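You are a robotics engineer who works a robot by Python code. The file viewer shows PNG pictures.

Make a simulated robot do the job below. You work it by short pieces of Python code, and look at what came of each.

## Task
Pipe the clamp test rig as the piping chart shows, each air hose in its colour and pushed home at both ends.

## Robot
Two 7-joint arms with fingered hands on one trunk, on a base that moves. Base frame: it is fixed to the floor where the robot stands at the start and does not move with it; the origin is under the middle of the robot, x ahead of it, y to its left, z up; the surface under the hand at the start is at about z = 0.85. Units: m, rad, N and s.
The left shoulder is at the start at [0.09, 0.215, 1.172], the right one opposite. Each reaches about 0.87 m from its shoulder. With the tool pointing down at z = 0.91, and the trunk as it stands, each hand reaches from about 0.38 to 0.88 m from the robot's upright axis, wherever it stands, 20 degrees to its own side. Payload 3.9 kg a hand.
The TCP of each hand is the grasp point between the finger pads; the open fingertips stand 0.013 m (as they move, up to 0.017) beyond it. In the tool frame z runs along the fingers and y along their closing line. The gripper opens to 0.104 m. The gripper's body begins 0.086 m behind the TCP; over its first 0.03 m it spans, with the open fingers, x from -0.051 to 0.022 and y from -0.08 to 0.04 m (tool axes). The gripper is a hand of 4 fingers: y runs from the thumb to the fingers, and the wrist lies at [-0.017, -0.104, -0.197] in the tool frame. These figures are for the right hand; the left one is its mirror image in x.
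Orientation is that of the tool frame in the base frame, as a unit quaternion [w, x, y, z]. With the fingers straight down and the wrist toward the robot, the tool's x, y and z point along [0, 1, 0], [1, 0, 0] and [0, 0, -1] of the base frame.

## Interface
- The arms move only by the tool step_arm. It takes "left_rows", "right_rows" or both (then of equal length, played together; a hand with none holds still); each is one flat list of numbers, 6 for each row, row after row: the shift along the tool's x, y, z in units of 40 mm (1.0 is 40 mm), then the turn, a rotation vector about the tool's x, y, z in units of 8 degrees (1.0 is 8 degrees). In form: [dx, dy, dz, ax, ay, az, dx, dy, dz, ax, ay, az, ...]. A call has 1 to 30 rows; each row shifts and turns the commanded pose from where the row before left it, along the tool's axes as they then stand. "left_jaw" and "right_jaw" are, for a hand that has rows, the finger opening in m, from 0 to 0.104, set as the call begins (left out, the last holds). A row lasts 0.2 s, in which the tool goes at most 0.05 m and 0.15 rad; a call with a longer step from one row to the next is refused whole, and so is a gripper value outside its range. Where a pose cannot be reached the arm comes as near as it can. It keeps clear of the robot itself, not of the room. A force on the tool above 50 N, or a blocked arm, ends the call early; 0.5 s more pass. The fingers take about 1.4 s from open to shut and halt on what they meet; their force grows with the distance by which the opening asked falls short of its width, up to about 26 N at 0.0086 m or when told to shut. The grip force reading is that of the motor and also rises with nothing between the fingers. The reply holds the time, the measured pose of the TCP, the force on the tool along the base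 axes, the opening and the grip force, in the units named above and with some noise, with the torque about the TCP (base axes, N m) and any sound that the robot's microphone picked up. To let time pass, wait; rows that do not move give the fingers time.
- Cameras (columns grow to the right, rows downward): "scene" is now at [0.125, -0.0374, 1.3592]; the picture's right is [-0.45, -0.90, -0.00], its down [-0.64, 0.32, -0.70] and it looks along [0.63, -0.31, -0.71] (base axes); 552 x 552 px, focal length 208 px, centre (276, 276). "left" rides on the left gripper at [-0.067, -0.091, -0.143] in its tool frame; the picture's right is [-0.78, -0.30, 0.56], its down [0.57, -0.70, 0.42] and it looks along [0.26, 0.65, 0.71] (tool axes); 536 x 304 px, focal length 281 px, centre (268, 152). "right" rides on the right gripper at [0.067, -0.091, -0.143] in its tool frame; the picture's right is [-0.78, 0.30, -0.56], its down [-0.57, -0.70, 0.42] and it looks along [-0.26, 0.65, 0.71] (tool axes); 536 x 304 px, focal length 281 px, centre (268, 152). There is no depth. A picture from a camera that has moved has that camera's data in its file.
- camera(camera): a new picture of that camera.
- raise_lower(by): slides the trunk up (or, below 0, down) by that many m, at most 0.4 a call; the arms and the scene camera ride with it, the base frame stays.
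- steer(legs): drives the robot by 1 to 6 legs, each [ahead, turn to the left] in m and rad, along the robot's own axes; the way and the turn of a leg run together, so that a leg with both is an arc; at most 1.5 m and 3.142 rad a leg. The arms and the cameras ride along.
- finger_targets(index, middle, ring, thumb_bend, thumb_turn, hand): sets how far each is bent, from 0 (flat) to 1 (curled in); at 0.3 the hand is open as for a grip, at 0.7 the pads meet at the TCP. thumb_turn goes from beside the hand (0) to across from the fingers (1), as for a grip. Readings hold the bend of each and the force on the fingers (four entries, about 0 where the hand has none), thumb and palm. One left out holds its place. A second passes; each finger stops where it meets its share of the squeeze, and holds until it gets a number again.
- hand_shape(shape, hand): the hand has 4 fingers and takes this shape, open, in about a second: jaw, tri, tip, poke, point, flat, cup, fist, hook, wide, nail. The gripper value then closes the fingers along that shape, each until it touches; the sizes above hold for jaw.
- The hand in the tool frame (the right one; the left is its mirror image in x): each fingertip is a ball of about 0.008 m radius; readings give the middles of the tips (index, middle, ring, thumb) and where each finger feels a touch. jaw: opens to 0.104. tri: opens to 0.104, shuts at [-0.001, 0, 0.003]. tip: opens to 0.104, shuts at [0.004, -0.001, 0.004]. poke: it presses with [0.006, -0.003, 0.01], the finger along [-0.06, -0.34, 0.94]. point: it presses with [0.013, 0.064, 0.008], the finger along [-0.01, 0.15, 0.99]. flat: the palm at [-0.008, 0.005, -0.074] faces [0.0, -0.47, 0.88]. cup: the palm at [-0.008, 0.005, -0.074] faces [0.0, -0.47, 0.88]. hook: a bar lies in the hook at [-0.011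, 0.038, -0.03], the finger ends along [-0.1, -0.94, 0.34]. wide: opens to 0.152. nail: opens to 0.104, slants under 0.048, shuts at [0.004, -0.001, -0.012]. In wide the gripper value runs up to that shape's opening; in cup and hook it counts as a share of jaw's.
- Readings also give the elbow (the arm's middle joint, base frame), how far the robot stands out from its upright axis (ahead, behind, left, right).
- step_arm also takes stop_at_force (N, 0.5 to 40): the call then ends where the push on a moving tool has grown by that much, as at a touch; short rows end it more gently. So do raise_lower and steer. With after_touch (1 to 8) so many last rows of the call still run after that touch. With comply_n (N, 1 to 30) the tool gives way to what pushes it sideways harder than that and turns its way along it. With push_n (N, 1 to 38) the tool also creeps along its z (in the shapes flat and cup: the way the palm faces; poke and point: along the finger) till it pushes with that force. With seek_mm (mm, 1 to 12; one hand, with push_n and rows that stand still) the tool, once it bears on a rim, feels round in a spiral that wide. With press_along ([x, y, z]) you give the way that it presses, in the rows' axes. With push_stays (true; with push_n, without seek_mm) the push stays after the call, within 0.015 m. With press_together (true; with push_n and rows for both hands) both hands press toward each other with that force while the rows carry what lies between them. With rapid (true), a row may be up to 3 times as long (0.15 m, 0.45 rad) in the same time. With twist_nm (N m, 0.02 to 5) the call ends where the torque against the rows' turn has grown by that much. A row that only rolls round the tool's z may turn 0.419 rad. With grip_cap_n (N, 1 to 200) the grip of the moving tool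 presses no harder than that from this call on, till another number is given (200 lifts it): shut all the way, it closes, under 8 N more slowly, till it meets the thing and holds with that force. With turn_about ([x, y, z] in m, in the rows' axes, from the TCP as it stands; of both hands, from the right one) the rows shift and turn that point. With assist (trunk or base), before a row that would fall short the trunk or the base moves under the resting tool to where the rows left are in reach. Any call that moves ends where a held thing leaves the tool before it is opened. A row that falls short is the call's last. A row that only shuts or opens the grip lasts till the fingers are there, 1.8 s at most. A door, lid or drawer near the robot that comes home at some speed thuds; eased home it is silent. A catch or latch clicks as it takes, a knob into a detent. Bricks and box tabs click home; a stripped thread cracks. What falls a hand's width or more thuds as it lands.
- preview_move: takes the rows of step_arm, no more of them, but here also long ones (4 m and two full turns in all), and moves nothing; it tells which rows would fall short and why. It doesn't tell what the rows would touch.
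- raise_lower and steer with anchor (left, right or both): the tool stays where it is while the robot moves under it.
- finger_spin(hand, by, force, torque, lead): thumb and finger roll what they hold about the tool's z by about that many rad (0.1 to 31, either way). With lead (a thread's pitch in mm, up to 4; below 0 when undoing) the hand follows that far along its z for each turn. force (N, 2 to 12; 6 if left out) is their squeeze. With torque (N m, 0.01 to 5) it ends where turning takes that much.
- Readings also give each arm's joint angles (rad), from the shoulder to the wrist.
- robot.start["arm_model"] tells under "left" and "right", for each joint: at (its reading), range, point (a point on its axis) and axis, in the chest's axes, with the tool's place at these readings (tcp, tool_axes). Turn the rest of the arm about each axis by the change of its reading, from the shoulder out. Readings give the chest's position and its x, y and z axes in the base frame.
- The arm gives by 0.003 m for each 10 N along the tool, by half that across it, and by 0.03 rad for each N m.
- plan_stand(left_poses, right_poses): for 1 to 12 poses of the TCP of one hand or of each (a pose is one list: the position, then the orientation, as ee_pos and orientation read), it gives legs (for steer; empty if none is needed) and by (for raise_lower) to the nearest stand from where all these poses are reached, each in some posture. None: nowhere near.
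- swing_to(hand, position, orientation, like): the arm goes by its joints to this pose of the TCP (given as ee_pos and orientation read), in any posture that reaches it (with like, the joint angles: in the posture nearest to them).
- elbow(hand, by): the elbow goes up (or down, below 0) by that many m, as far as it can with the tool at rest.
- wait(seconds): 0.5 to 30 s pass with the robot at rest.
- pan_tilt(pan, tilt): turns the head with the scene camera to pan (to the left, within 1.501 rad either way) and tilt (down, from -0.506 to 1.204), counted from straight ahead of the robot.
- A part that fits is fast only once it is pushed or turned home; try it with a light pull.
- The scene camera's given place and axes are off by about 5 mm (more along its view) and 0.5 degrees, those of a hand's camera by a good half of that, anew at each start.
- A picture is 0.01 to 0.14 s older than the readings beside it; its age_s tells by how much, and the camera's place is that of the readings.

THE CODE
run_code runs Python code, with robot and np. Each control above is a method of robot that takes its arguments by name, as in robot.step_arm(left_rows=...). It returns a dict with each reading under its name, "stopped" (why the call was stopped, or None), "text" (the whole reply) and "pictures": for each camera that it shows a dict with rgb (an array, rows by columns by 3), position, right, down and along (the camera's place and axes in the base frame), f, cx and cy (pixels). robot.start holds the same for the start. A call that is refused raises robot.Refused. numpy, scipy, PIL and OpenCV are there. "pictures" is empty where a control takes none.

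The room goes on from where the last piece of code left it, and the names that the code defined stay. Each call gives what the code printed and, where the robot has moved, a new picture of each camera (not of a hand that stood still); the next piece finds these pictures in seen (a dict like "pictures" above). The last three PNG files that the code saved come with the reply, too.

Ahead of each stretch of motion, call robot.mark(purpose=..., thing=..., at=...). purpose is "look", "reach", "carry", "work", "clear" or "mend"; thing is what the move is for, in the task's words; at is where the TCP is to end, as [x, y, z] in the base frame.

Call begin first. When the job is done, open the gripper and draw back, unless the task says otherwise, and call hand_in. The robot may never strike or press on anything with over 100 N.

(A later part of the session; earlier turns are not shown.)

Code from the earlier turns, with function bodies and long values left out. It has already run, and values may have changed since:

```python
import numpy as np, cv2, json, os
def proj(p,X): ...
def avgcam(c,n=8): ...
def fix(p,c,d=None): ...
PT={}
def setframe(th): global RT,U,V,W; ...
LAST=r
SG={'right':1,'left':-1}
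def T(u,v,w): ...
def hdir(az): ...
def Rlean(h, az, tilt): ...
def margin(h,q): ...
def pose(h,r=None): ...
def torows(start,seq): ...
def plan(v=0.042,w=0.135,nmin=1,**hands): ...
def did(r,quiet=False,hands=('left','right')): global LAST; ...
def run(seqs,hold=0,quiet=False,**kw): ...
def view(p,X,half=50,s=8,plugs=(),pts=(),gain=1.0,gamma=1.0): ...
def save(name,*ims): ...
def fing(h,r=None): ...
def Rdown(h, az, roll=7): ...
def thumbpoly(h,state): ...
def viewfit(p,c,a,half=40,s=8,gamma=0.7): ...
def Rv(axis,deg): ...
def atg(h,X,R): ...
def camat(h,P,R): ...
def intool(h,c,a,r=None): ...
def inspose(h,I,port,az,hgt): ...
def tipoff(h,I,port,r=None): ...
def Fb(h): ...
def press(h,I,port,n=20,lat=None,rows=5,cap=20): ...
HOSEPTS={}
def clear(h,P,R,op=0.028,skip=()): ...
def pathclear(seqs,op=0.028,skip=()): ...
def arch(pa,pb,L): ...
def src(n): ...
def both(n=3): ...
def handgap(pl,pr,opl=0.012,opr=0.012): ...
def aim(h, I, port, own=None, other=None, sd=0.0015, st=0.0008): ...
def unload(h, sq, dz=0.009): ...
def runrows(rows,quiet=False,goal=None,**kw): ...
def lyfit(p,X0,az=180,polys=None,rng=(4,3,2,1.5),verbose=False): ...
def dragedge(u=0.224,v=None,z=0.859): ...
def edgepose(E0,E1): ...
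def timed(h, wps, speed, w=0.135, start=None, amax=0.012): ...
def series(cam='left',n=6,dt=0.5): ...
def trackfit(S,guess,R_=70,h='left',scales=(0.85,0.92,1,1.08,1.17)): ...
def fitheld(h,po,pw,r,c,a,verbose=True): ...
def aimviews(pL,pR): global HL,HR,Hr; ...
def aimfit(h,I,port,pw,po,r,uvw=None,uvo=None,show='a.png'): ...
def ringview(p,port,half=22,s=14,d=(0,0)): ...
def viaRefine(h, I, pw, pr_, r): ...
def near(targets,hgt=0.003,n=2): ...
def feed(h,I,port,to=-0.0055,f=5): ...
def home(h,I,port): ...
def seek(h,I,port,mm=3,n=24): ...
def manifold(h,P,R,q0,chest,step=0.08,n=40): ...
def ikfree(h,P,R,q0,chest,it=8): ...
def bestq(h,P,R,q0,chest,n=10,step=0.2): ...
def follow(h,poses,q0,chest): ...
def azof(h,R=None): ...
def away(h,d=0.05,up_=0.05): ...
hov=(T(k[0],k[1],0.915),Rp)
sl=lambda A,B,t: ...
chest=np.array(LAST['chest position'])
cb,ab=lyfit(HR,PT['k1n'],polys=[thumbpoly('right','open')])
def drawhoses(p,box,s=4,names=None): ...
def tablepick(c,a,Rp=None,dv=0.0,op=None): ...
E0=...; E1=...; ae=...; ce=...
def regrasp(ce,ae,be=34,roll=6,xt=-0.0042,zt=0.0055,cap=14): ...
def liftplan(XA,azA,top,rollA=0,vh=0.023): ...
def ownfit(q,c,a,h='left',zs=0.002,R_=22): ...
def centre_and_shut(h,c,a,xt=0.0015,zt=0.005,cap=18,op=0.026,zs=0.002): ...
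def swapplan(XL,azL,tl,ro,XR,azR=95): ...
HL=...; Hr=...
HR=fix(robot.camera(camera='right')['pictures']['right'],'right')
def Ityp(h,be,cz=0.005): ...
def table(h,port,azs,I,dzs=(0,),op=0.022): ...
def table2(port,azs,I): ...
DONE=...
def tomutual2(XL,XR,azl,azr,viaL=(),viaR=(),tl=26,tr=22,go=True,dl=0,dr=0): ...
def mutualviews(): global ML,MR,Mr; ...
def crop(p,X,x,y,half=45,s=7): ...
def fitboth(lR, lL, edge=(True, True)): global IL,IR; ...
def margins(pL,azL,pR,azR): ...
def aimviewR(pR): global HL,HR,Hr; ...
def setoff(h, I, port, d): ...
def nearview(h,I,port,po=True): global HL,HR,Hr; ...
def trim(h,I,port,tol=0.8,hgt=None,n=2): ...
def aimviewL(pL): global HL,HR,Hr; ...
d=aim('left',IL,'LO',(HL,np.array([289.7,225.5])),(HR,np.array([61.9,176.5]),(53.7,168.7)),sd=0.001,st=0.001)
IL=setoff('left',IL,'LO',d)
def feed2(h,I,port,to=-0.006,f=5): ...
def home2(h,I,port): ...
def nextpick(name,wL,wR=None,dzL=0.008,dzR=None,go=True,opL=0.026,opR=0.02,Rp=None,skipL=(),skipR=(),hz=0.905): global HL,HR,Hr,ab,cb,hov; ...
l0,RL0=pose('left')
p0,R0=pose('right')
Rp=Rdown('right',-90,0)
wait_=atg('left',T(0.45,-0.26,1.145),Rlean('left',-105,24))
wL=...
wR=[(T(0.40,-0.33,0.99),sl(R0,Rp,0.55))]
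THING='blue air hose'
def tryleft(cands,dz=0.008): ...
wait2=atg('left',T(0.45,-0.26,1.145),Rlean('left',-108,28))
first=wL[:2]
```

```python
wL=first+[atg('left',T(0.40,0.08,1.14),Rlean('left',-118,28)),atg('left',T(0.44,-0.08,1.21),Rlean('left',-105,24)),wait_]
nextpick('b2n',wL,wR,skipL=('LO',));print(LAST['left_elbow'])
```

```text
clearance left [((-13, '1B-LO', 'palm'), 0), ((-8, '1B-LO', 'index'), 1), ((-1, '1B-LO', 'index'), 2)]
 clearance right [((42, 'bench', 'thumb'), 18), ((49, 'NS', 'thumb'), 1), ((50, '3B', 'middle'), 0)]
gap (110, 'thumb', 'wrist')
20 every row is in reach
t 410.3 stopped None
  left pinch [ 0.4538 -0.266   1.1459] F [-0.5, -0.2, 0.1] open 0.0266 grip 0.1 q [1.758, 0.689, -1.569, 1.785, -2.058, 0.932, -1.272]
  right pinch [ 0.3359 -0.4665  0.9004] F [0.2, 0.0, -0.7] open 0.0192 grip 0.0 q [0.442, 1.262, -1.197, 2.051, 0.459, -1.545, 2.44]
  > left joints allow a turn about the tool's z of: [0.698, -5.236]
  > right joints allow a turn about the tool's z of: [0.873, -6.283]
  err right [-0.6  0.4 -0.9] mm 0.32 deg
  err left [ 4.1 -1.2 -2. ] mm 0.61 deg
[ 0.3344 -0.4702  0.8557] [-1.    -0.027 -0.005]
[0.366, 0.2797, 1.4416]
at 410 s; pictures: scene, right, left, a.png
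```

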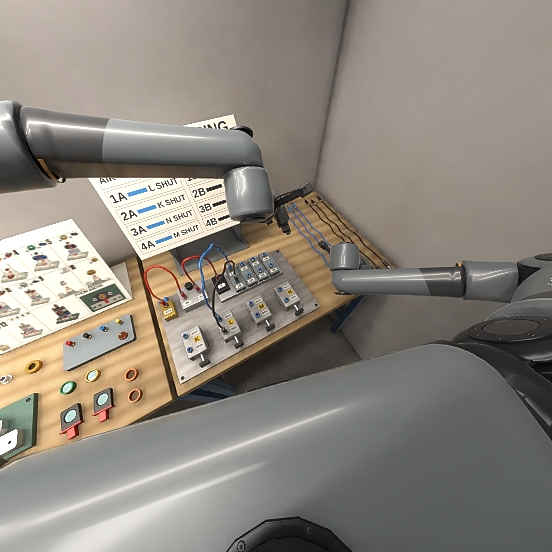

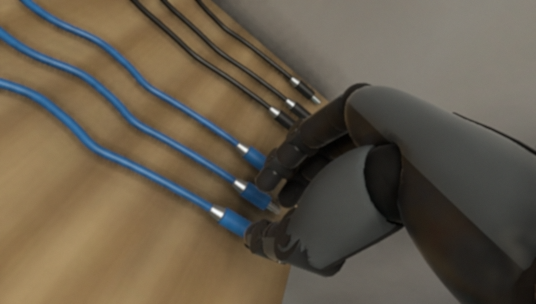

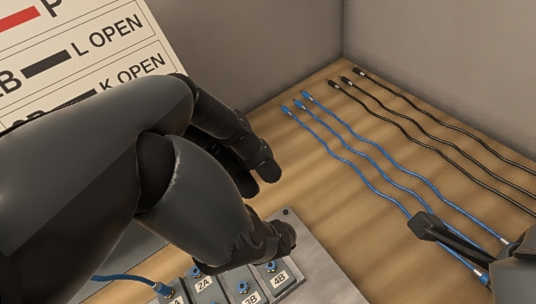

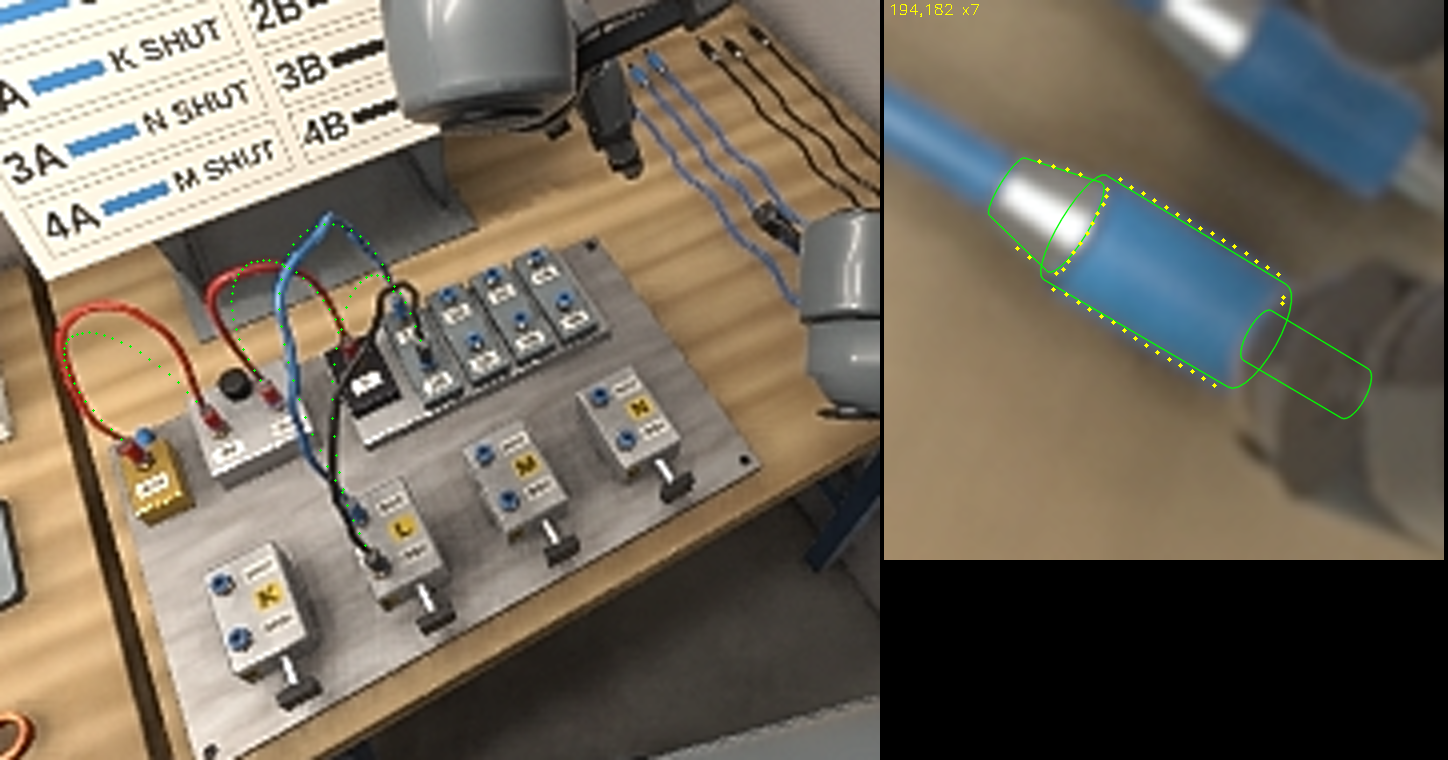

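```python
def pickedge(dv=0.0,xt=-0.0018,v=None,Rp=None,**kw):
    global E0,E1,ce,ae
    if not tablepick(cb,ab,dv=dv,Rp=Rp): return False
    E0,E1=dragedge(v=v);ce,ae=edgepose(E0,E1);save('b.png',viewfit(E1,ce,ae,40,7))
    if not(5<np.rad2deg(np.arcsin(-ae[2]))<30): print('CHECK');return False
    return regrasp(ce,ae,xt=xt,zt=0.0045,cap=18,**kw)
ok=pickedge(dv=0.0007)
```

```text
at [ 1.9 -1.5  3. ] [0.5 1.7 6. ]
t 413.0 stopped None
  right pinch [ 0.3402 -0.472   0.8614] F [-1.0, 0.3, 2.2] open 0.0065 grip 5.3 q [0.45, 1.183, -1.257, 1.918, 0.414, -1.48, 2.431]
  > right joints allow a turn about the tool's z of: [1.047, -6.283]
   right_bend [0.67, 0.68, 0.98, 0.68, 1.0]
   right_finger forces [2.6, 4.5, 0.0, 0.0, 5.4, 0.0]
   right_fingertips [[0.0076, 0.0121, 0.0047], [-0.0115, 0.0113, 0.0035], [-0.0299, -0.0066, -0.0583], [-0.0003, -0.0113, 0.0042]]
   right_touch [[0.0078, 0.0062, 0.0056], [-0.0109, 0.005, 0.0054], None, [-0.0002, -0.0045, 0.006]]
   right_wrist_torque [-0.09, 0.02, 0.02]
t 414.8 stopped None
  right pinch [ 0.2269 -0.4714  0.8555] F [-0.5, -0.5, 0.8] open 0.0064 grip 4.9 q [0.223, 1.419, -1.299, 2.154, 0.248, -1.391, 2.615]
  > right joints allow a turn about the tool's z of: [1.047, -1.396]
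  err right [-1.1  0.6  0.2] mm 0.36 deg
   right_bend [0.67, 0.67, 0.98, 0.68, 1.0]
   right_finger forces [2.6, 1.8, 0.0, 0.0, 4.3, 0.1]
   right_fingertips [[0.0076, 0.0121, 0.0047], [-0.0115, 0.0113, 0.0035], [-0.0297, -0.0052, -0.0589], [-0.0003, -0.0113, 0.0042]]
   right_touch [[0.0087, 0.0059, 0.0059], [-0.0108, 0.005, 0.0063], None, [0.0004, -0.0051, 0.0062]]
   right_wrist_torque [0.01, -0.01, 0.01]
held (array([-0.0021, -0.0022,  0.0051]), array([-0.9993, -0.022 ,  0.0292]))
fit n 46 rms 0.41 sd mm [0.8 1.  1.6] deg [1.3 0.5] off [[-0.0, -0.0, -0.1]]
free [ 0.2222 -0.4712  0.845 ] [-0.959 -0.008 -0.282] droop 16.4 moved [ 1.4 -1.8 -8.8]
 clearance right [((12, 'bench', 'index'), 7), ((15, 'bench', 'index'), 6), ((19, 'bench', 'index'), 5)]
fit n 91 rms 0.53 sd mm [0.6 0.5 0.6] deg [0.8 0.5] off [[-0.1, 0.1, -0.1], [0.1, -0.0, -0.2]]
in tool [-0.0021  0.0008  0.0088] [-0.576 -0.004  0.817] x at pads [0.0013 0.0008 0.004 ] [-0.4  0.3 -0.5]
corr [0.1 0.7 4.3]
t 420.2 stopped None
  right pinch [ 0.2264 -0.4711  0.8381] F [-0.2, 0.5, -0.4] open 0.0058 grip 12.3 q [0.52, 1.093, -1.332, 1.777, 0.803, -1.787, 1.998]
  > right joints allow a turn about the tool's z of: [1.222, -3.665]
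   right_bend [0.68, 0.69, 0.98, 0.67, 1.0]
   right_finger forces [6.9, 7.8, 0.0, 0.0, 15.3, 0.0]
   right_fingertips [[0.0076, 0.0109, 0.0043], [-0.0113, 0.0091, 0.0039], [-0.0303, -0.0067, -0.058], [-0.0005, -0.011, 0.0017]]
   right_touch [[0.0052, 0.0071, 0.0008], [-0.0073, 0.0055, 0.0069], None, [-0.0002, -0.005, 0.0026]]
   right_wrist_torque [0.01, 0.0, 0.01]
at 420 s; pictures: scene, right, b.png, a.png
```

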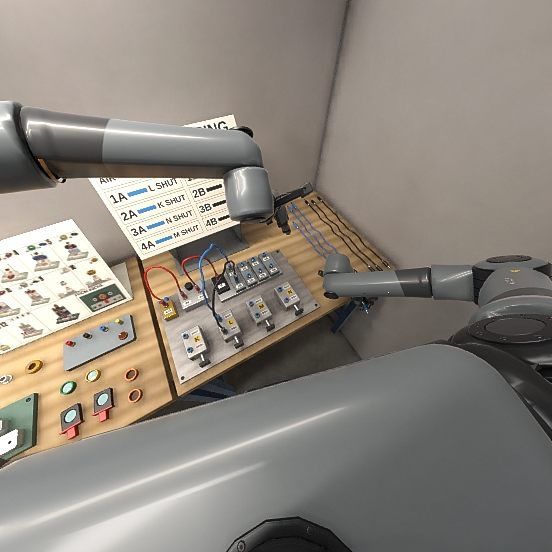

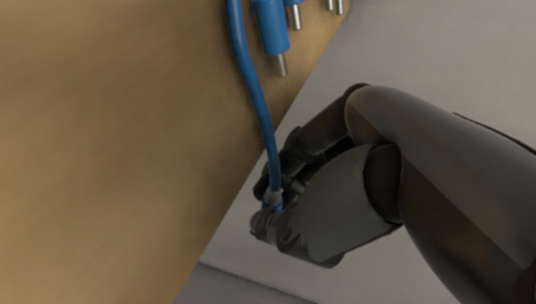

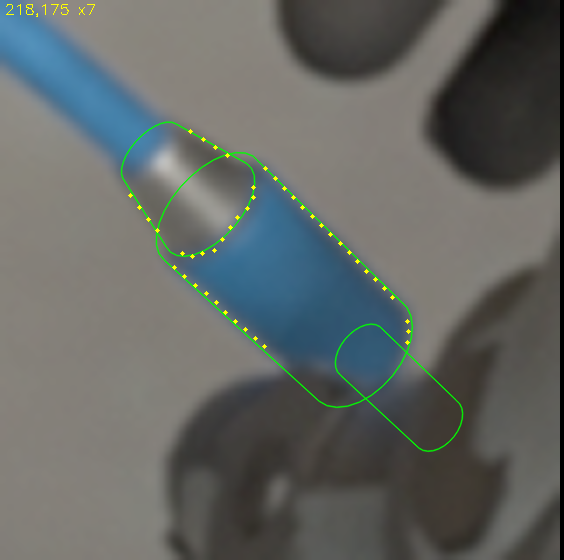

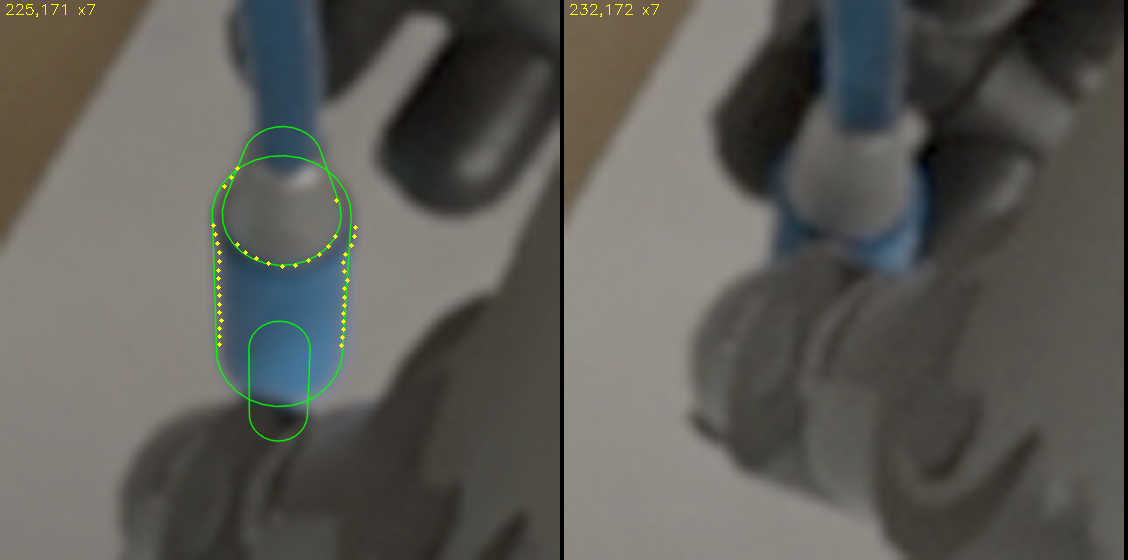

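```python
RH=Rv(V,-22)@Rlean('right',90,-26)
def liftB(top,go=True):
    p0,R0=pose('right');b0=p0@RT;tb=top[0]@RT
    w=[(T(b0[0],b0[1],0.90),R0),(T(0.29,min(b0[1],tb[1])-0.02,1.02),sl(R0,top[1],0.3)),(T(tb[0],tb[1],1.18),top[1]),top]
    s=timed('right',w,lambda p:0.0115 if 1.23<p[2]<1.295 else 0.046,amax=0.018);sq={'right':s}
    g=min(handgap(pose('left'),b,0.03) for b in s);print(len(s),'gap',g);pathclear({'right':s[2:]},0.012)
    r=robot.preview_move(right_rows=torows(pose('right'),s)[:180]);print(r['text'].split('\n')[0])
    if go and 'every row' in r['text'] and len(s)<=30 and g[0]>35:
        robot.mark(purpose="carry",thing=THING,at=[float(x) for x in top[0]])
        run(sq,right_jaw=0.0,grip_cap_n=18);fing('right');return True
top=atg('right',T(0.485,-0.48,1.505),RH)
if liftB(top):
    S=series(n=3);F=trackfit(S,T(0.455,-0.35,1.13),R_=70);fing('right')
    save('a.png',*[view(p,f[1],70,3,[f[1:3]],gamma=0.7) for p,f in zip(S,F)])
```

```text
29 gap (60, 'camera', 'camera')
 clearance right [((64, 'bench', 'index'), 0), ((92, 'bench', 'index'), 1), ((124, 'bench', 'index'), 2)]
every row is in reach
t 426.4 stopped None
  right pinch [ 0.485  -0.48    1.5052] F [0.4, 0.3, -0.8] open 0.0058 grip 12.5 q [1.405, 1.67, -0.75, 2.004, 1.211, -1.265, 0.452]
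  > right joints allow a turn about the tool's z of: [2.793, -2.618]
  err right [-1.6 -5.3  1.4] mm 0.29 deg
   right_bend [0.69, 0.69, 1.0, 0.67, 1.0]
   right_finger forces [6.9, 8.3, 0.0, 0.0, 11.9, 0.0]
   right_fingertips [[0.008, 0.0099, 0.0047], [-0.0113, 0.0091, 0.0039], [-0.0306, -0.004, -0.0637], [-0.0005, -0.011, 0.0017]]
   right_touch [[0.0052, 0.0061, 0.0027], [-0.0076, 0.0057, 0.0085], None, [-0.0003, -0.0051, 0.0027]]
   right_wrist_torque [-0.04, 0.01, 0.02]
426.86 [ 0.4513 -0.3757  1.139 ] [-0.04 -0.06 -1.  ] 0.93
427.46 [ 0.4851 -0.3314  1.141 ] [ 0.05  0.06 -1.  ] 1.0
427.97 [ 0.4611 -0.375   1.1374] [-0.02 -0.05 -1.  ] 1.09
   right_bend [0.7, 0.69, 1.0, 0.67, 1.0]
   right_finger forces [6.1, 7.9, 0.0, 0.1, 11.3, 0.1]
   right_fingertips [[0.0076, 0.0097, 0.003], [-0.0113, 0.0091, 0.0039], [-0.0306, -0.004, -0.0637], [-0.0005, -0.011, 0.0017]]
   right_touch [[0.0037, 0.006, 0.0019], [-0.007, 0.0047, 0.0069], None, [-0.0019, -0.0051, 0.0025]]
   right_wrist_torque [0.01, 0.0, 0.02]
at 428 s; pictures: scene, right, a.png
```

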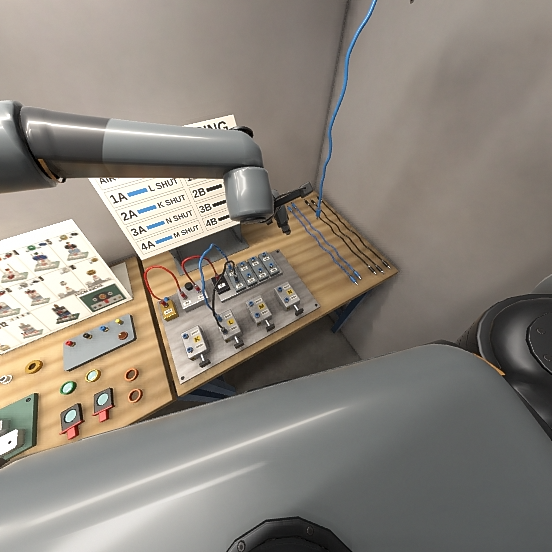

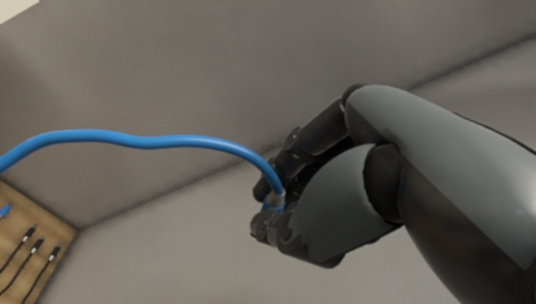

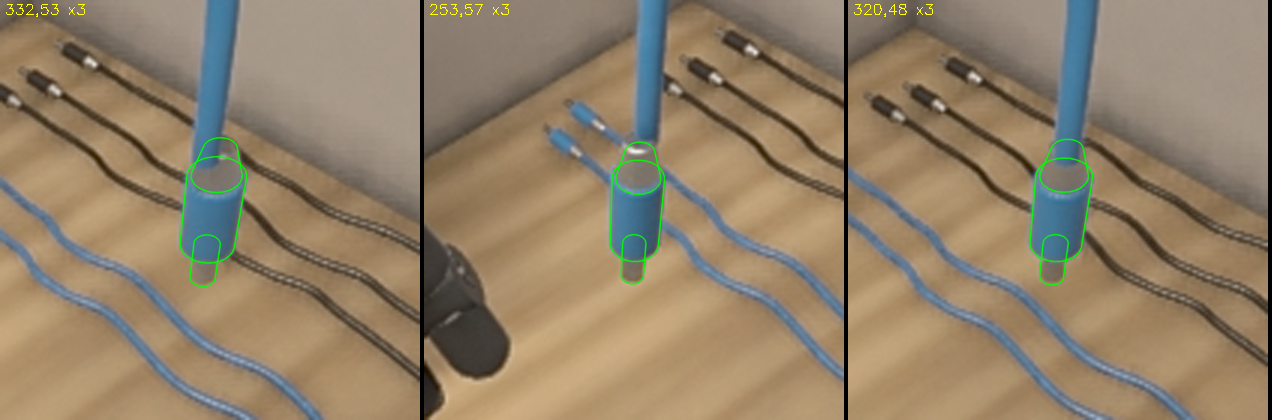

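```python
def bumper(cm,az=-108,be=18,op=0.056,wait=1.0):
    Rg=Rlean('left',az,be);gp=(cm-Rg@np.array([0.001,-0.0005,0.005]),Rg);e=hdir(az)
    d=(gp[0]-pose('left')[0])@e
    sq=plan(left=[(gp[0]-min(0.06,0.6*d)*e,Rg),gp],v=0.024)
    r=robot.preview_move(left_rows=torows(pose('left'),sq['left']));print(r['text'].split('\n')[0])
    if 'every row' not in r['text']: return None
    robot.mark(purpose="reach",thing=THING,at=[float(x) for x in gp[0]])
    run(sq,left_jaw=op,quiet=True);did(robot.wait(seconds=wait),True)
    return settleplug(cm)
def settleplug(cm,nmax=6):
    out=[];ims=[]
    for i in range(nmax):
        q=series(n=1)[0];c,a,sc=ownfit(q,cm,-W,zs=0.002,R_=32);out.append((c,a,sc));ims.append(viewfit(q,c,a,35,4))
        if i>=1 and sc>0.55:
            d=pose('left')[1].T@(c-out[-2][0])
            if abs(d[0])<0.002 and abs(d[1])<0.006: save('b.png',*ims);return (c+out[-2][0])/2,a
    save('b.png',*ims);print('STILL SWINGING');return None
cm=T(0.470,-0.353,1.139)
res=bumper(cm)
if res: ok=centre_and_shut('left',*res,xt=0.0012,zt=0.0055);fing('right')
```

```text
every row is in reach
plug [ 0.4755 -0.3459  1.1394] 0.68 in tool [0.0105 0.0016 0.0045] [ 0.35 -0.01  0.94]
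plug [ 0.4732 -0.3456  1.1391] 0.68 in tool [ 0.0102 -0.0007  0.0049] [ 0.34 -0.03  0.94]
corr [ 8.6  1.  -0.8]
plug [ 0.477  -0.3466  1.141 ] 1.08 in tool [0.     0.0028 0.003 ] [ 0.32 -0.01  0.95]
corr [-1.7  3.4 -2.5]
t 438.6 stopped None
  left pinch [ 0.474  -0.3534  1.1444] F [0.4, -0.9, 1.4] open 0.0016 grip 18.8 q [1.778, 0.38, -1.548, 1.351, -1.929, 0.949, -1.532]
  > left joints allow a turn about the tool's z of: [0.698, -1.222]
   left_bend [0.66, 0.73, 1.0, 0.68, 1.0]
   left_finger forces [13.0, 0.1, 0.0, 0.1, 14.6, 0.1]
   left_fingertips [[-0.008, 0.0111, 0.0049], [0.0109, 0.0007, 0.0008], [0.0293, -0.0066, -0.0609], [0.0025, -0.0099, 0.0015]]
   left_touch [[-0.0059, 0.0061, 0.0052], None, None, [0.0, -0.0046, 0.0028]]
   left_wrist_torque [0.02, 0.01, 0.0]
   right_bend [0.7, 0.69, 1.0, 0.67, 1.0]
   right_finger forces [5.6, 7.6, 0.1, 0.0, 10.5, 0.0]
   right_fingertips [[0.0087, 0.0099, 0.0027], [-0.0113, 0.0091, 0.0039], [-0.0306, -0.004, -0.0637], [-0.0001, -0.011, 0.0024]]
   right_touch [[0.0047, 0.0059, 0.0018], [-0.0074, 0.0045, 0.0066], None, [-0.0006, -0.0049, 0.0035]]
   right_wrist_torque [-0.01, 0.0, -0.02]
at 439 s; pictures: scene, left, b.png, a.png
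```

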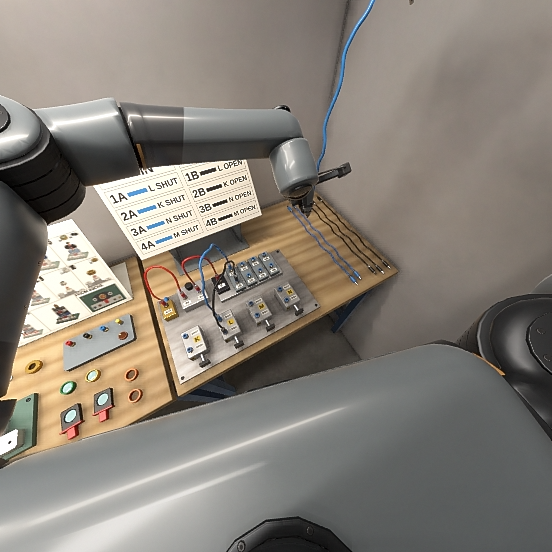

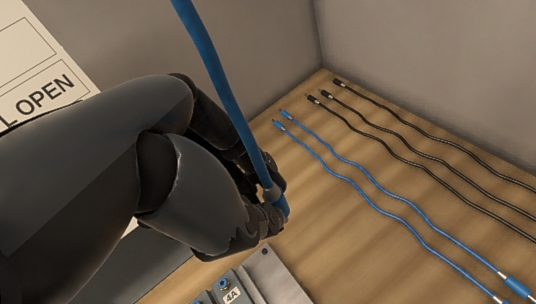

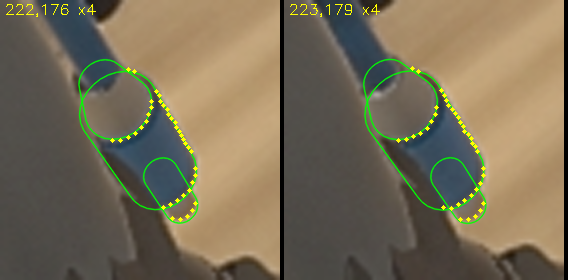

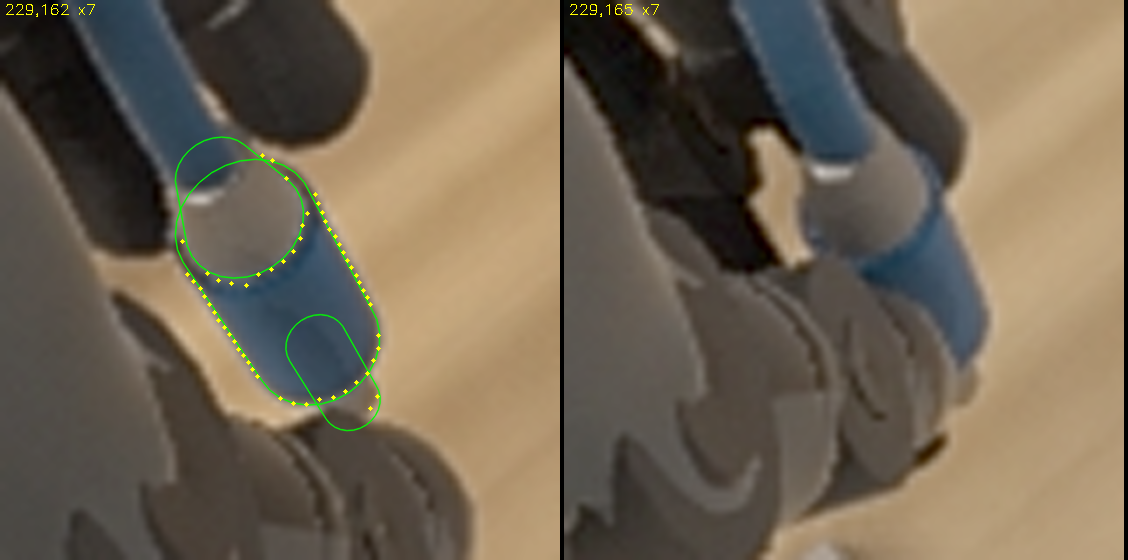

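```python
robot.mark(purpose="mend",thing=THING,at=[float(x) for x in pose('left')[0]])
did(robot.step_arm(left_rows=[-0.05,0,0,0,0,0]+[0.]*6,left_jaw=0.024),True)
cm=T(0.476,-0.347,1.140)
res=settleplug(cm,5)
```

```text
plug [ 0.4686 -0.354   1.1395] 0.95 in tool [-0.0053 -0.0049  0.0097] [0.3  0.02 0.96]
plug [ 0.4658 -0.3544  1.1401] 0.91 in tool [-0.0067 -0.0075  0.0095] [0.31 0.01 0.95]
at 441 s; pictures: scene, left, b.png
```

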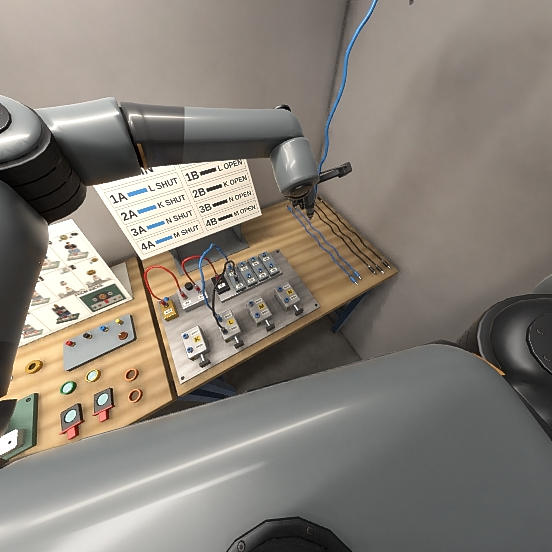

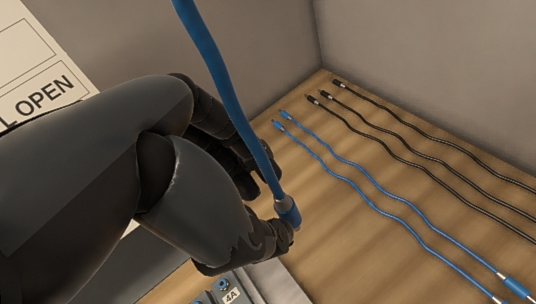

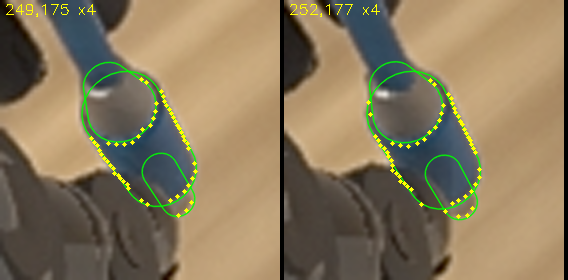

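```python
def centre2(h,c,a,xt=0.0015,zt=0.0055,cap=18,op=0.028):
    def off(c,a):
        ct,at_=intool(h,c,a);return ct-(np.array([-SG[h]*xt,-0.0005,0.004])+at_*(zt-0.004)/at_[2])
    for it in range(2):
        d=off(c,a);print('corr',(d*1e3).round(1))
        if abs(d[0])<=0.0025 and abs(d[2])<=0.004: break
        did(robot.step_arm(**{h+'_rows':([float(x) for x in d/0.12]+[0.]*3)*3,h+'_jaw':op}),True)
        res=settleplug(c,4)
        if res is None: return False
        c,a=res
    d=off(c,a)
    if abs(d[0])>0.0035: print('NOT SHUT',d);return False
    d[1]*=0.5
    if np.linalg.norm(d)<0.0015: d*=0
    did(robot.step_arm(**{h+'_rows':[float(x) for x in d/0.04]+[0.]*3+[0.]*6*5,h+'_jaw':0.0},grip_cap_n=cap),hands=(h,));fing(h)
    q=fix(robot.camera(camera=h)['pictures'][h],h);save('a.png',view(q,c,40,7,gamma=0.6));return True
ok=centre2('left',*res);fing('right')
```

```text
corr [-8.  -5.8  4.1]
plug [ 0.4736 -0.3502  1.1379] 1.04 in tool [0.0075 0.0055 0.0045] [ 0.31 -0.01  0.95]
plug [ 0.4935 -0.3528  1.1407] 0.8 in tool [0.01   0.0252 0.0008] [ 0.29 -0.03  0.96]
plug [ 0.4763 -0.3553  1.1397] 1.13 in tool [0.0031 0.0097 0.0041] [0.32 0.01 0.95]
plug [ 0.4737 -0.353   1.1403] 1.12 in tool [0.0043 0.0064 0.003 ] [ 0.33 -0.    0.95]
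corr [ 1.7  8.6 -1.9]
t 450.5 stopped None
  left pinch [ 0.4694 -0.3608  1.1449] F [0.2, 0.5, -0.2] open 0.007 grip 12.8 q [1.784, 0.356, -1.545, 1.332, -1.927, 0.956, -1.529]
  > left joints allow a turn about the tool's z of: [0.698, -1.222]
   left_bend [0.7, 0.7, 0.96, 0.66, 1.0]
   left_finger forces [4.2, 3.6, 0.0, 0.0, 8.5, 0.0]
   left_fingertips [[-0.0085, 0.0087, 0.0039], [0.0112, 0.0084, 0.0041], [0.0297, -0.0069, -0.0541], [0.0006, -0.0127, 0.0024]]
   left_touch [[-0.0036, 0.005, 0.0025], [0.0075, 0.004, 0.008], None, [0.0005, -0.0058, 0.0018]]
   left_wrist_torque [0.02, -0.01, -0.01]
   right_bend [0.7, 0.69, 1.0, 0.68, 1.0]
   right_finger forces [5.9, 6.8, 0.0, 0.0, 10.5, 0.0]
   right_fingertips [[0.0076, 0.0088, 0.0035], [-0.0108, 0.0086, 0.0036], [-0.0306, -0.004, -0.0637], [0.0007, -0.0115, 0.0029]]
   right_touch [[0.0041, 0.0061, 0.0029], [-0.0067, 0.0049, 0.0079], None, [0.0008, -0.0061, 0.0025]]
   right_wrist_torque [-0.02, -0.01, 0.0]
at 450 s; pictures: scene, left, b.png, a.png
```

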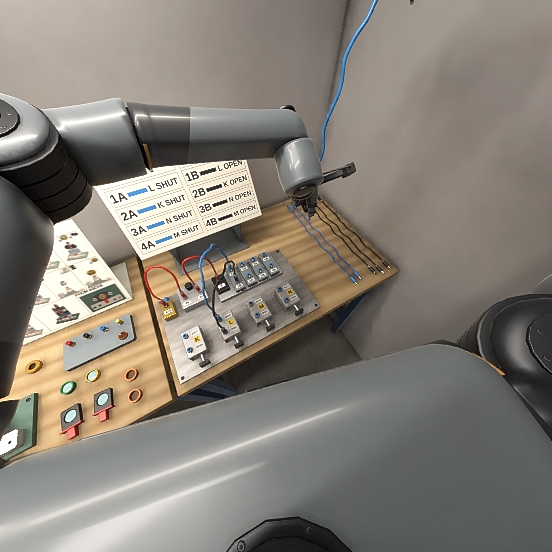

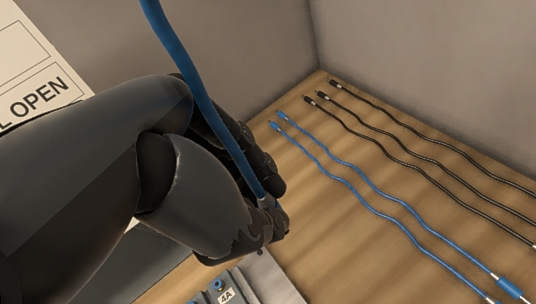

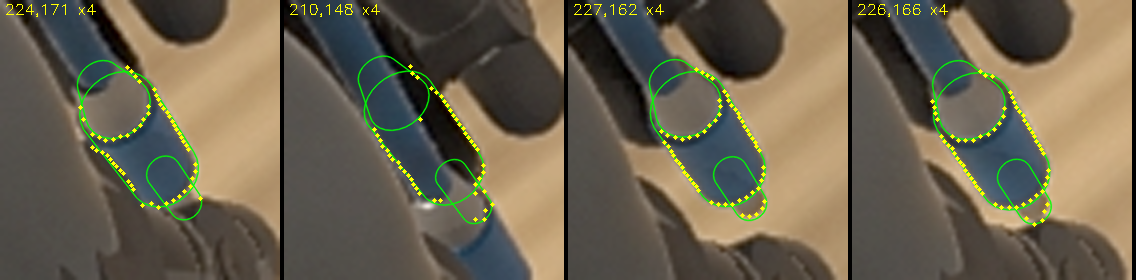

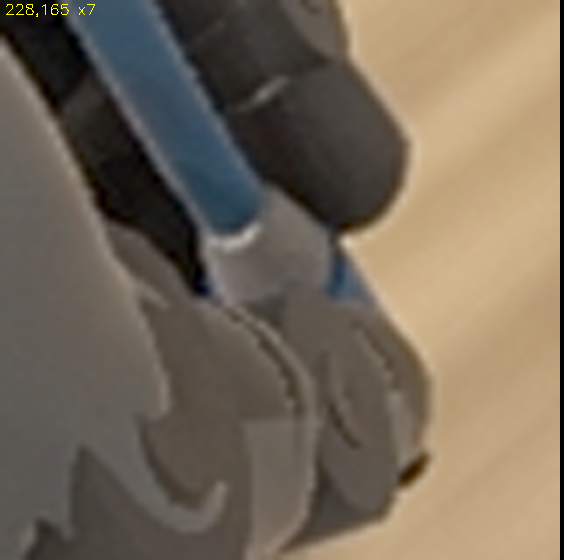

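```python
tomutual2(T(0.43,-0.055,1.185),T(0.47,-0.175,1.185),-118,120,viaL=[(T(0.45,-0.22,1.19),0.4)],viaR=[(T(0.48,-0.37,1.33),0.6)],dl=2)
```

```text
clearance left [((55, '1B-LO', 'middle'), 11), ((55, '1B-LO', 'middle'), 12), ((61, '1B-LO', 'middle'), 10)]
 clearance right [((110, '1B-LO', 'index'), 12), ((125, '1B-LO', 'index'), 11), ((153, '1B-LO', 'index'), 10)]
gap (78, 'index', 'index') span [0.37 0.3  0.23 0.17 0.14 0.13 0.13]
left cam sees [332. 107.] dist 0.262 from (tool of other) [ 0.94 -0.07 -0.34]
right cam sees [123. 140.] dist 0.234 from (tool of other) [-0.91  0.14 -0.4 ]
cam gap 0.202
13 every row is in reach
t 456.4 stopped None
  left pinch [ 0.4294 -0.0582  1.1871] F [0.0, -0.1, -0.6] open 0.0042 grip 18.1 q [1.618, 1.604, -1.59, 2.311, -1.679, 0.593, -2.035]
  right pinch [ 0.4688 -0.1697  1.187 ] F [-0.4, -0.2, -0.4] open 0.0061 grip 12.1 q [1.107, 1.257, -0.983, 2.166, 1.684, -0.876, 0.449]
  > left joints allow a turn about the tool's z of: [0.175, -5.76]
  > right joints allow a turn about the tool's z of: [3.142, -3.142]
  err left [ 0.6  1.3 -1. ] mm 0.25 deg
  err right [ 0.3  0.6 -0.8] mm 0.38 deg
   left_bend [0.69, 0.7, 1.0, 0.66, 1.0]
   left_finger forces [8.8, 7.5, 0.1, 0.0, 15.8, 0.0]
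   left_fingertips [[-0.0085, 0.0087, 0.0039], [0.0112, 0.0067, 0.0041], [0.0297, -0.0039, -0.0635], [-0.0001, -0.011, 0.0009]]
   left_touch [[-0.0033, 0.0043, 0.0035], [0.0073, 0.0036, 0.0089], None, [-0.0006, -0.0057, 0.003]]
   left_wrist_torque [-0.05, 0.04, -0.02]
   right_bend [0.7, 0.69, 1.0, 0.67, 1.0]
   right_finger forces [5.3, 6.6, 0.0, 0.1, 11.0, 0.0]
   right_fingertips [[0.0084, 0.0105, 0.0028], [-0.0108, 0.0086, 0.0036], [-0.0306, -0.004, -0.0637], [-0.0002, -0.0107, 0.0022]]
   right_touch [[0.004, 0.0059, 0.0005], [-0.0077, 0.0052, 0.0077], None, [0.0003, -0.0048, 0.0029]]
   right_wrist_torque [0.0, -0.04, 0.01]
at 456 s; pictures: scene, right, left, a.png, b.png
```

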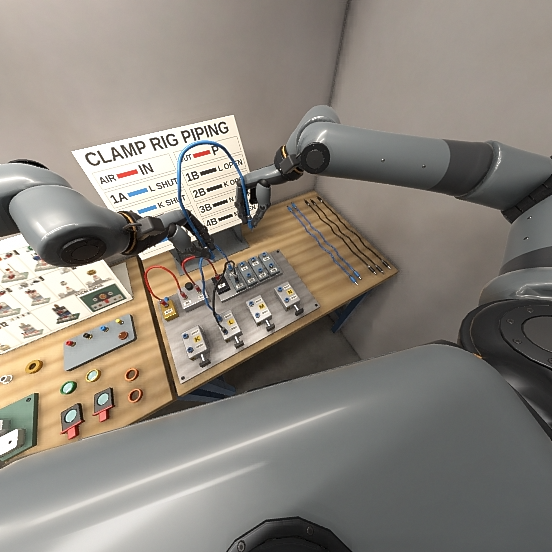

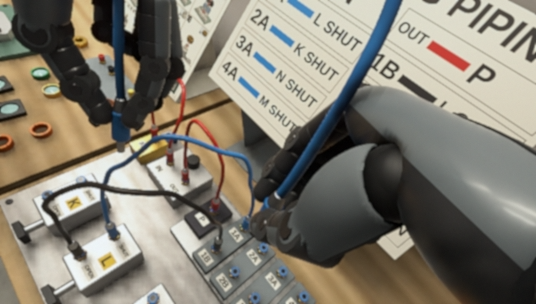

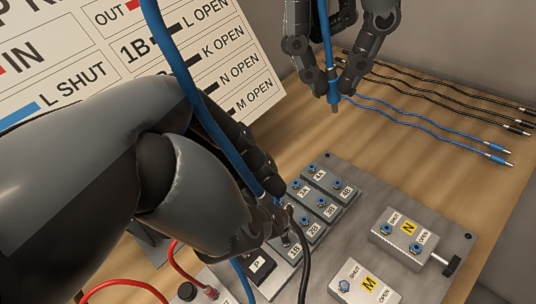

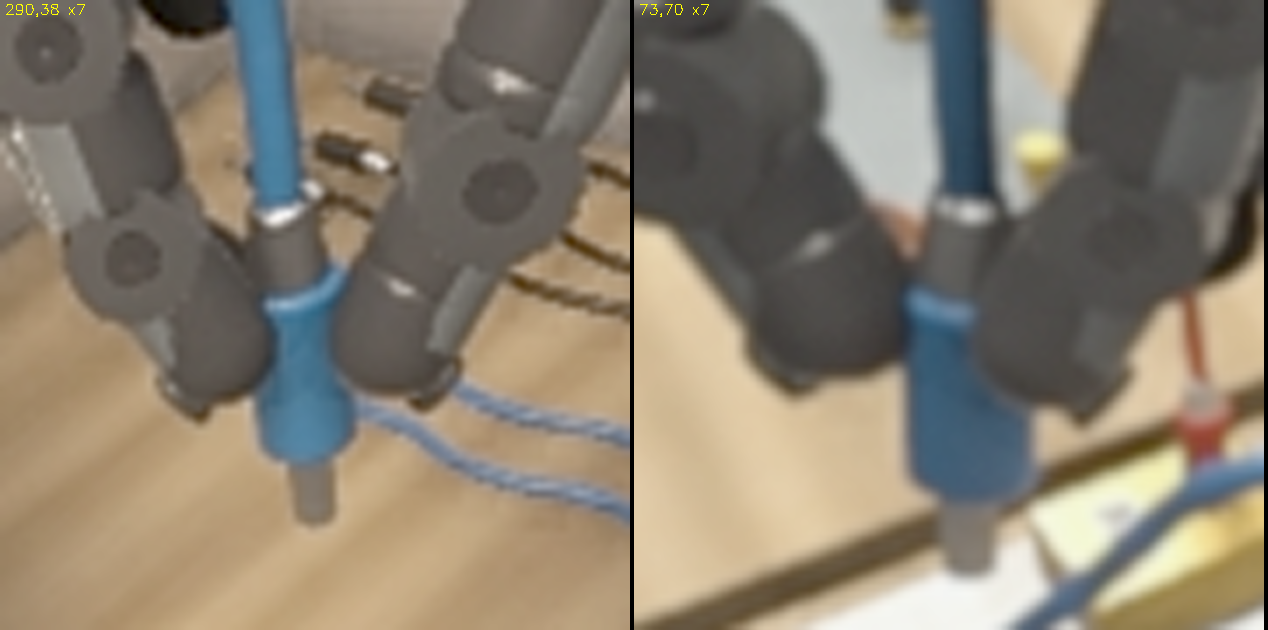

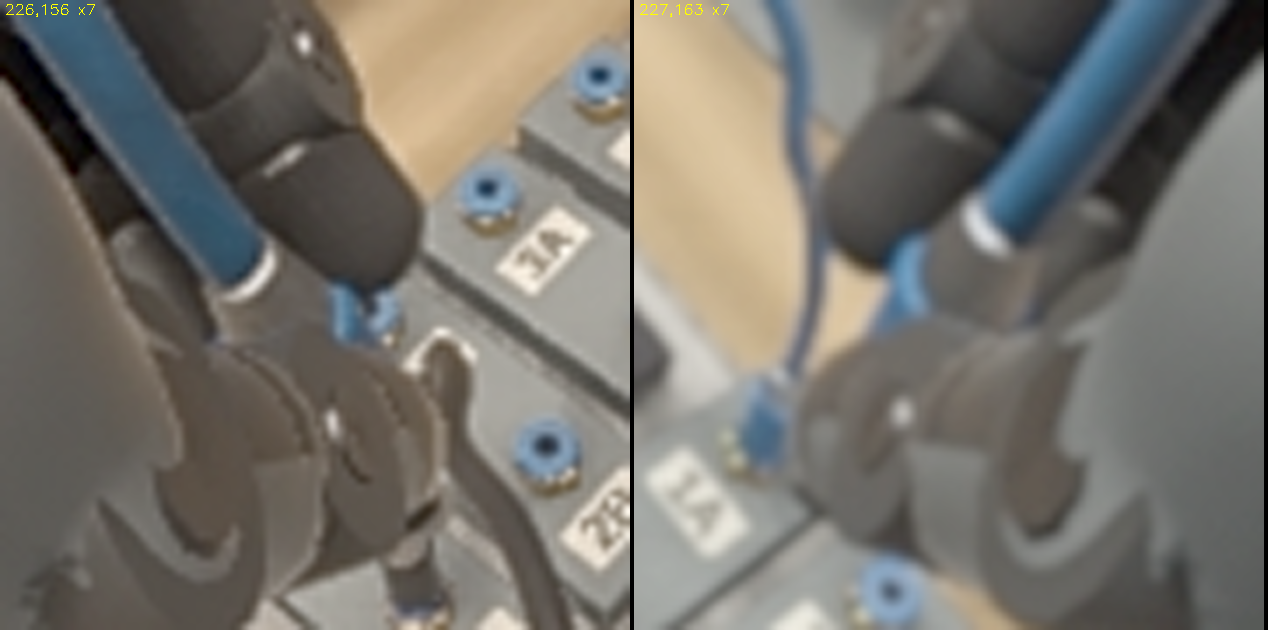

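```python
fitboth(((316,513),(279,205),(1008,217)),((968,562),(966,200),(232,262)))
def minnorm(h,poses,chest):
    q=np.array(LAST[h+'_joint angles'],float);out=[]
    for P,R in poses: q,e=ikfree(h,P,R,q,chest,12);out.append(q)
    return out
for az in(-105,-115,-125,-135):
    pl=inspose('left',IL,'KS',az,0.012);s=plan(left=[(T(0.41,0.08,1.15),pl[1]),pl,inspose('left',IL,'KS',az,-0.02)])['left']
    q=minnorm('left',s,chest)[-1];print(az,q.round(2),round(margin('left',q),2),clear('left',*inspose('left',IL,'KS',az,-0.014),0.02,skip=('KS',))[:2],proj(camat('left',*pl),PT['2A']).round())
```

```text
lm res [ 0.4 -0.2  0.4 -0.4 -0.   0.4  0.   0.4 -1.   0.   0.3 -1.4  0.2  1.6]
right lm (array([-0.0025,  0.0023,  0.0093]), array([-0.2844, -0.1303,  0.9498]))
fit n 66 rms 0.47 sd mm [0.4 0.3 0.5] deg [0.4 0.6] off [[-0.4, 0.1, 0.0], [0.1, 0.2, 0.0]]
right (array([-0.0035,  0.002 ,  0.0101]), array([-0.278 , -0.1323,  0.9514])) tip [-0.0106 -0.0014  0.0343]
lm res [-0.3  0.6  0.1 -1.7  1.6  0.2 -0.2 -0.1 -1.6 -0.2  0.2  0.8 -1.4  1.7]
left lm (array([0.0045, 0.0004, 0.011 ]), array([ 0.177 , -0.1316,  0.9754]))
fit n 66 rms 0.7 sd mm [0.3 0.3 0.5] deg [0.5 0.3] off [[0.4, -0.0, -0.2], [-0.2, 0.2, 0.0]]
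left (array([0.0042, 0.0004, 0.011 ]), array([ 0.1245, -0.1263,  0.9841])) tip [ 0.0073 -0.0028  0.0361]
-105 [ 1.05  1.47 -1.88  2.43 -3.25  0.94 -1.11] -0.39 [(17, 'KO', 'thumb'), (19, 'K', 'thumb')] [388.  -3.]
-115 [ 1.07  1.54 -1.9   2.41 -3.3   0.74 -1.21] -0.44 [(18, 'KO', 'thumb'), (19, 'K', 'thumb')] [345.  11.]
-125 [ 1.06  1.58 -1.88  2.37 -3.32  0.53 -1.32] -0.46 [(19, 'K', 'thumb'), (20, 'KO', 'thumb')] [307.  26.]
-135 [ 0.87  1.63 -1.64  2.29 -3.14  0.29 -1.65] -0.28 [(19, 'K', 'thumb'), (22, 'KO', 'thumb')] [274.  43.]
at 456 s; pictures: a.png, b.png
```

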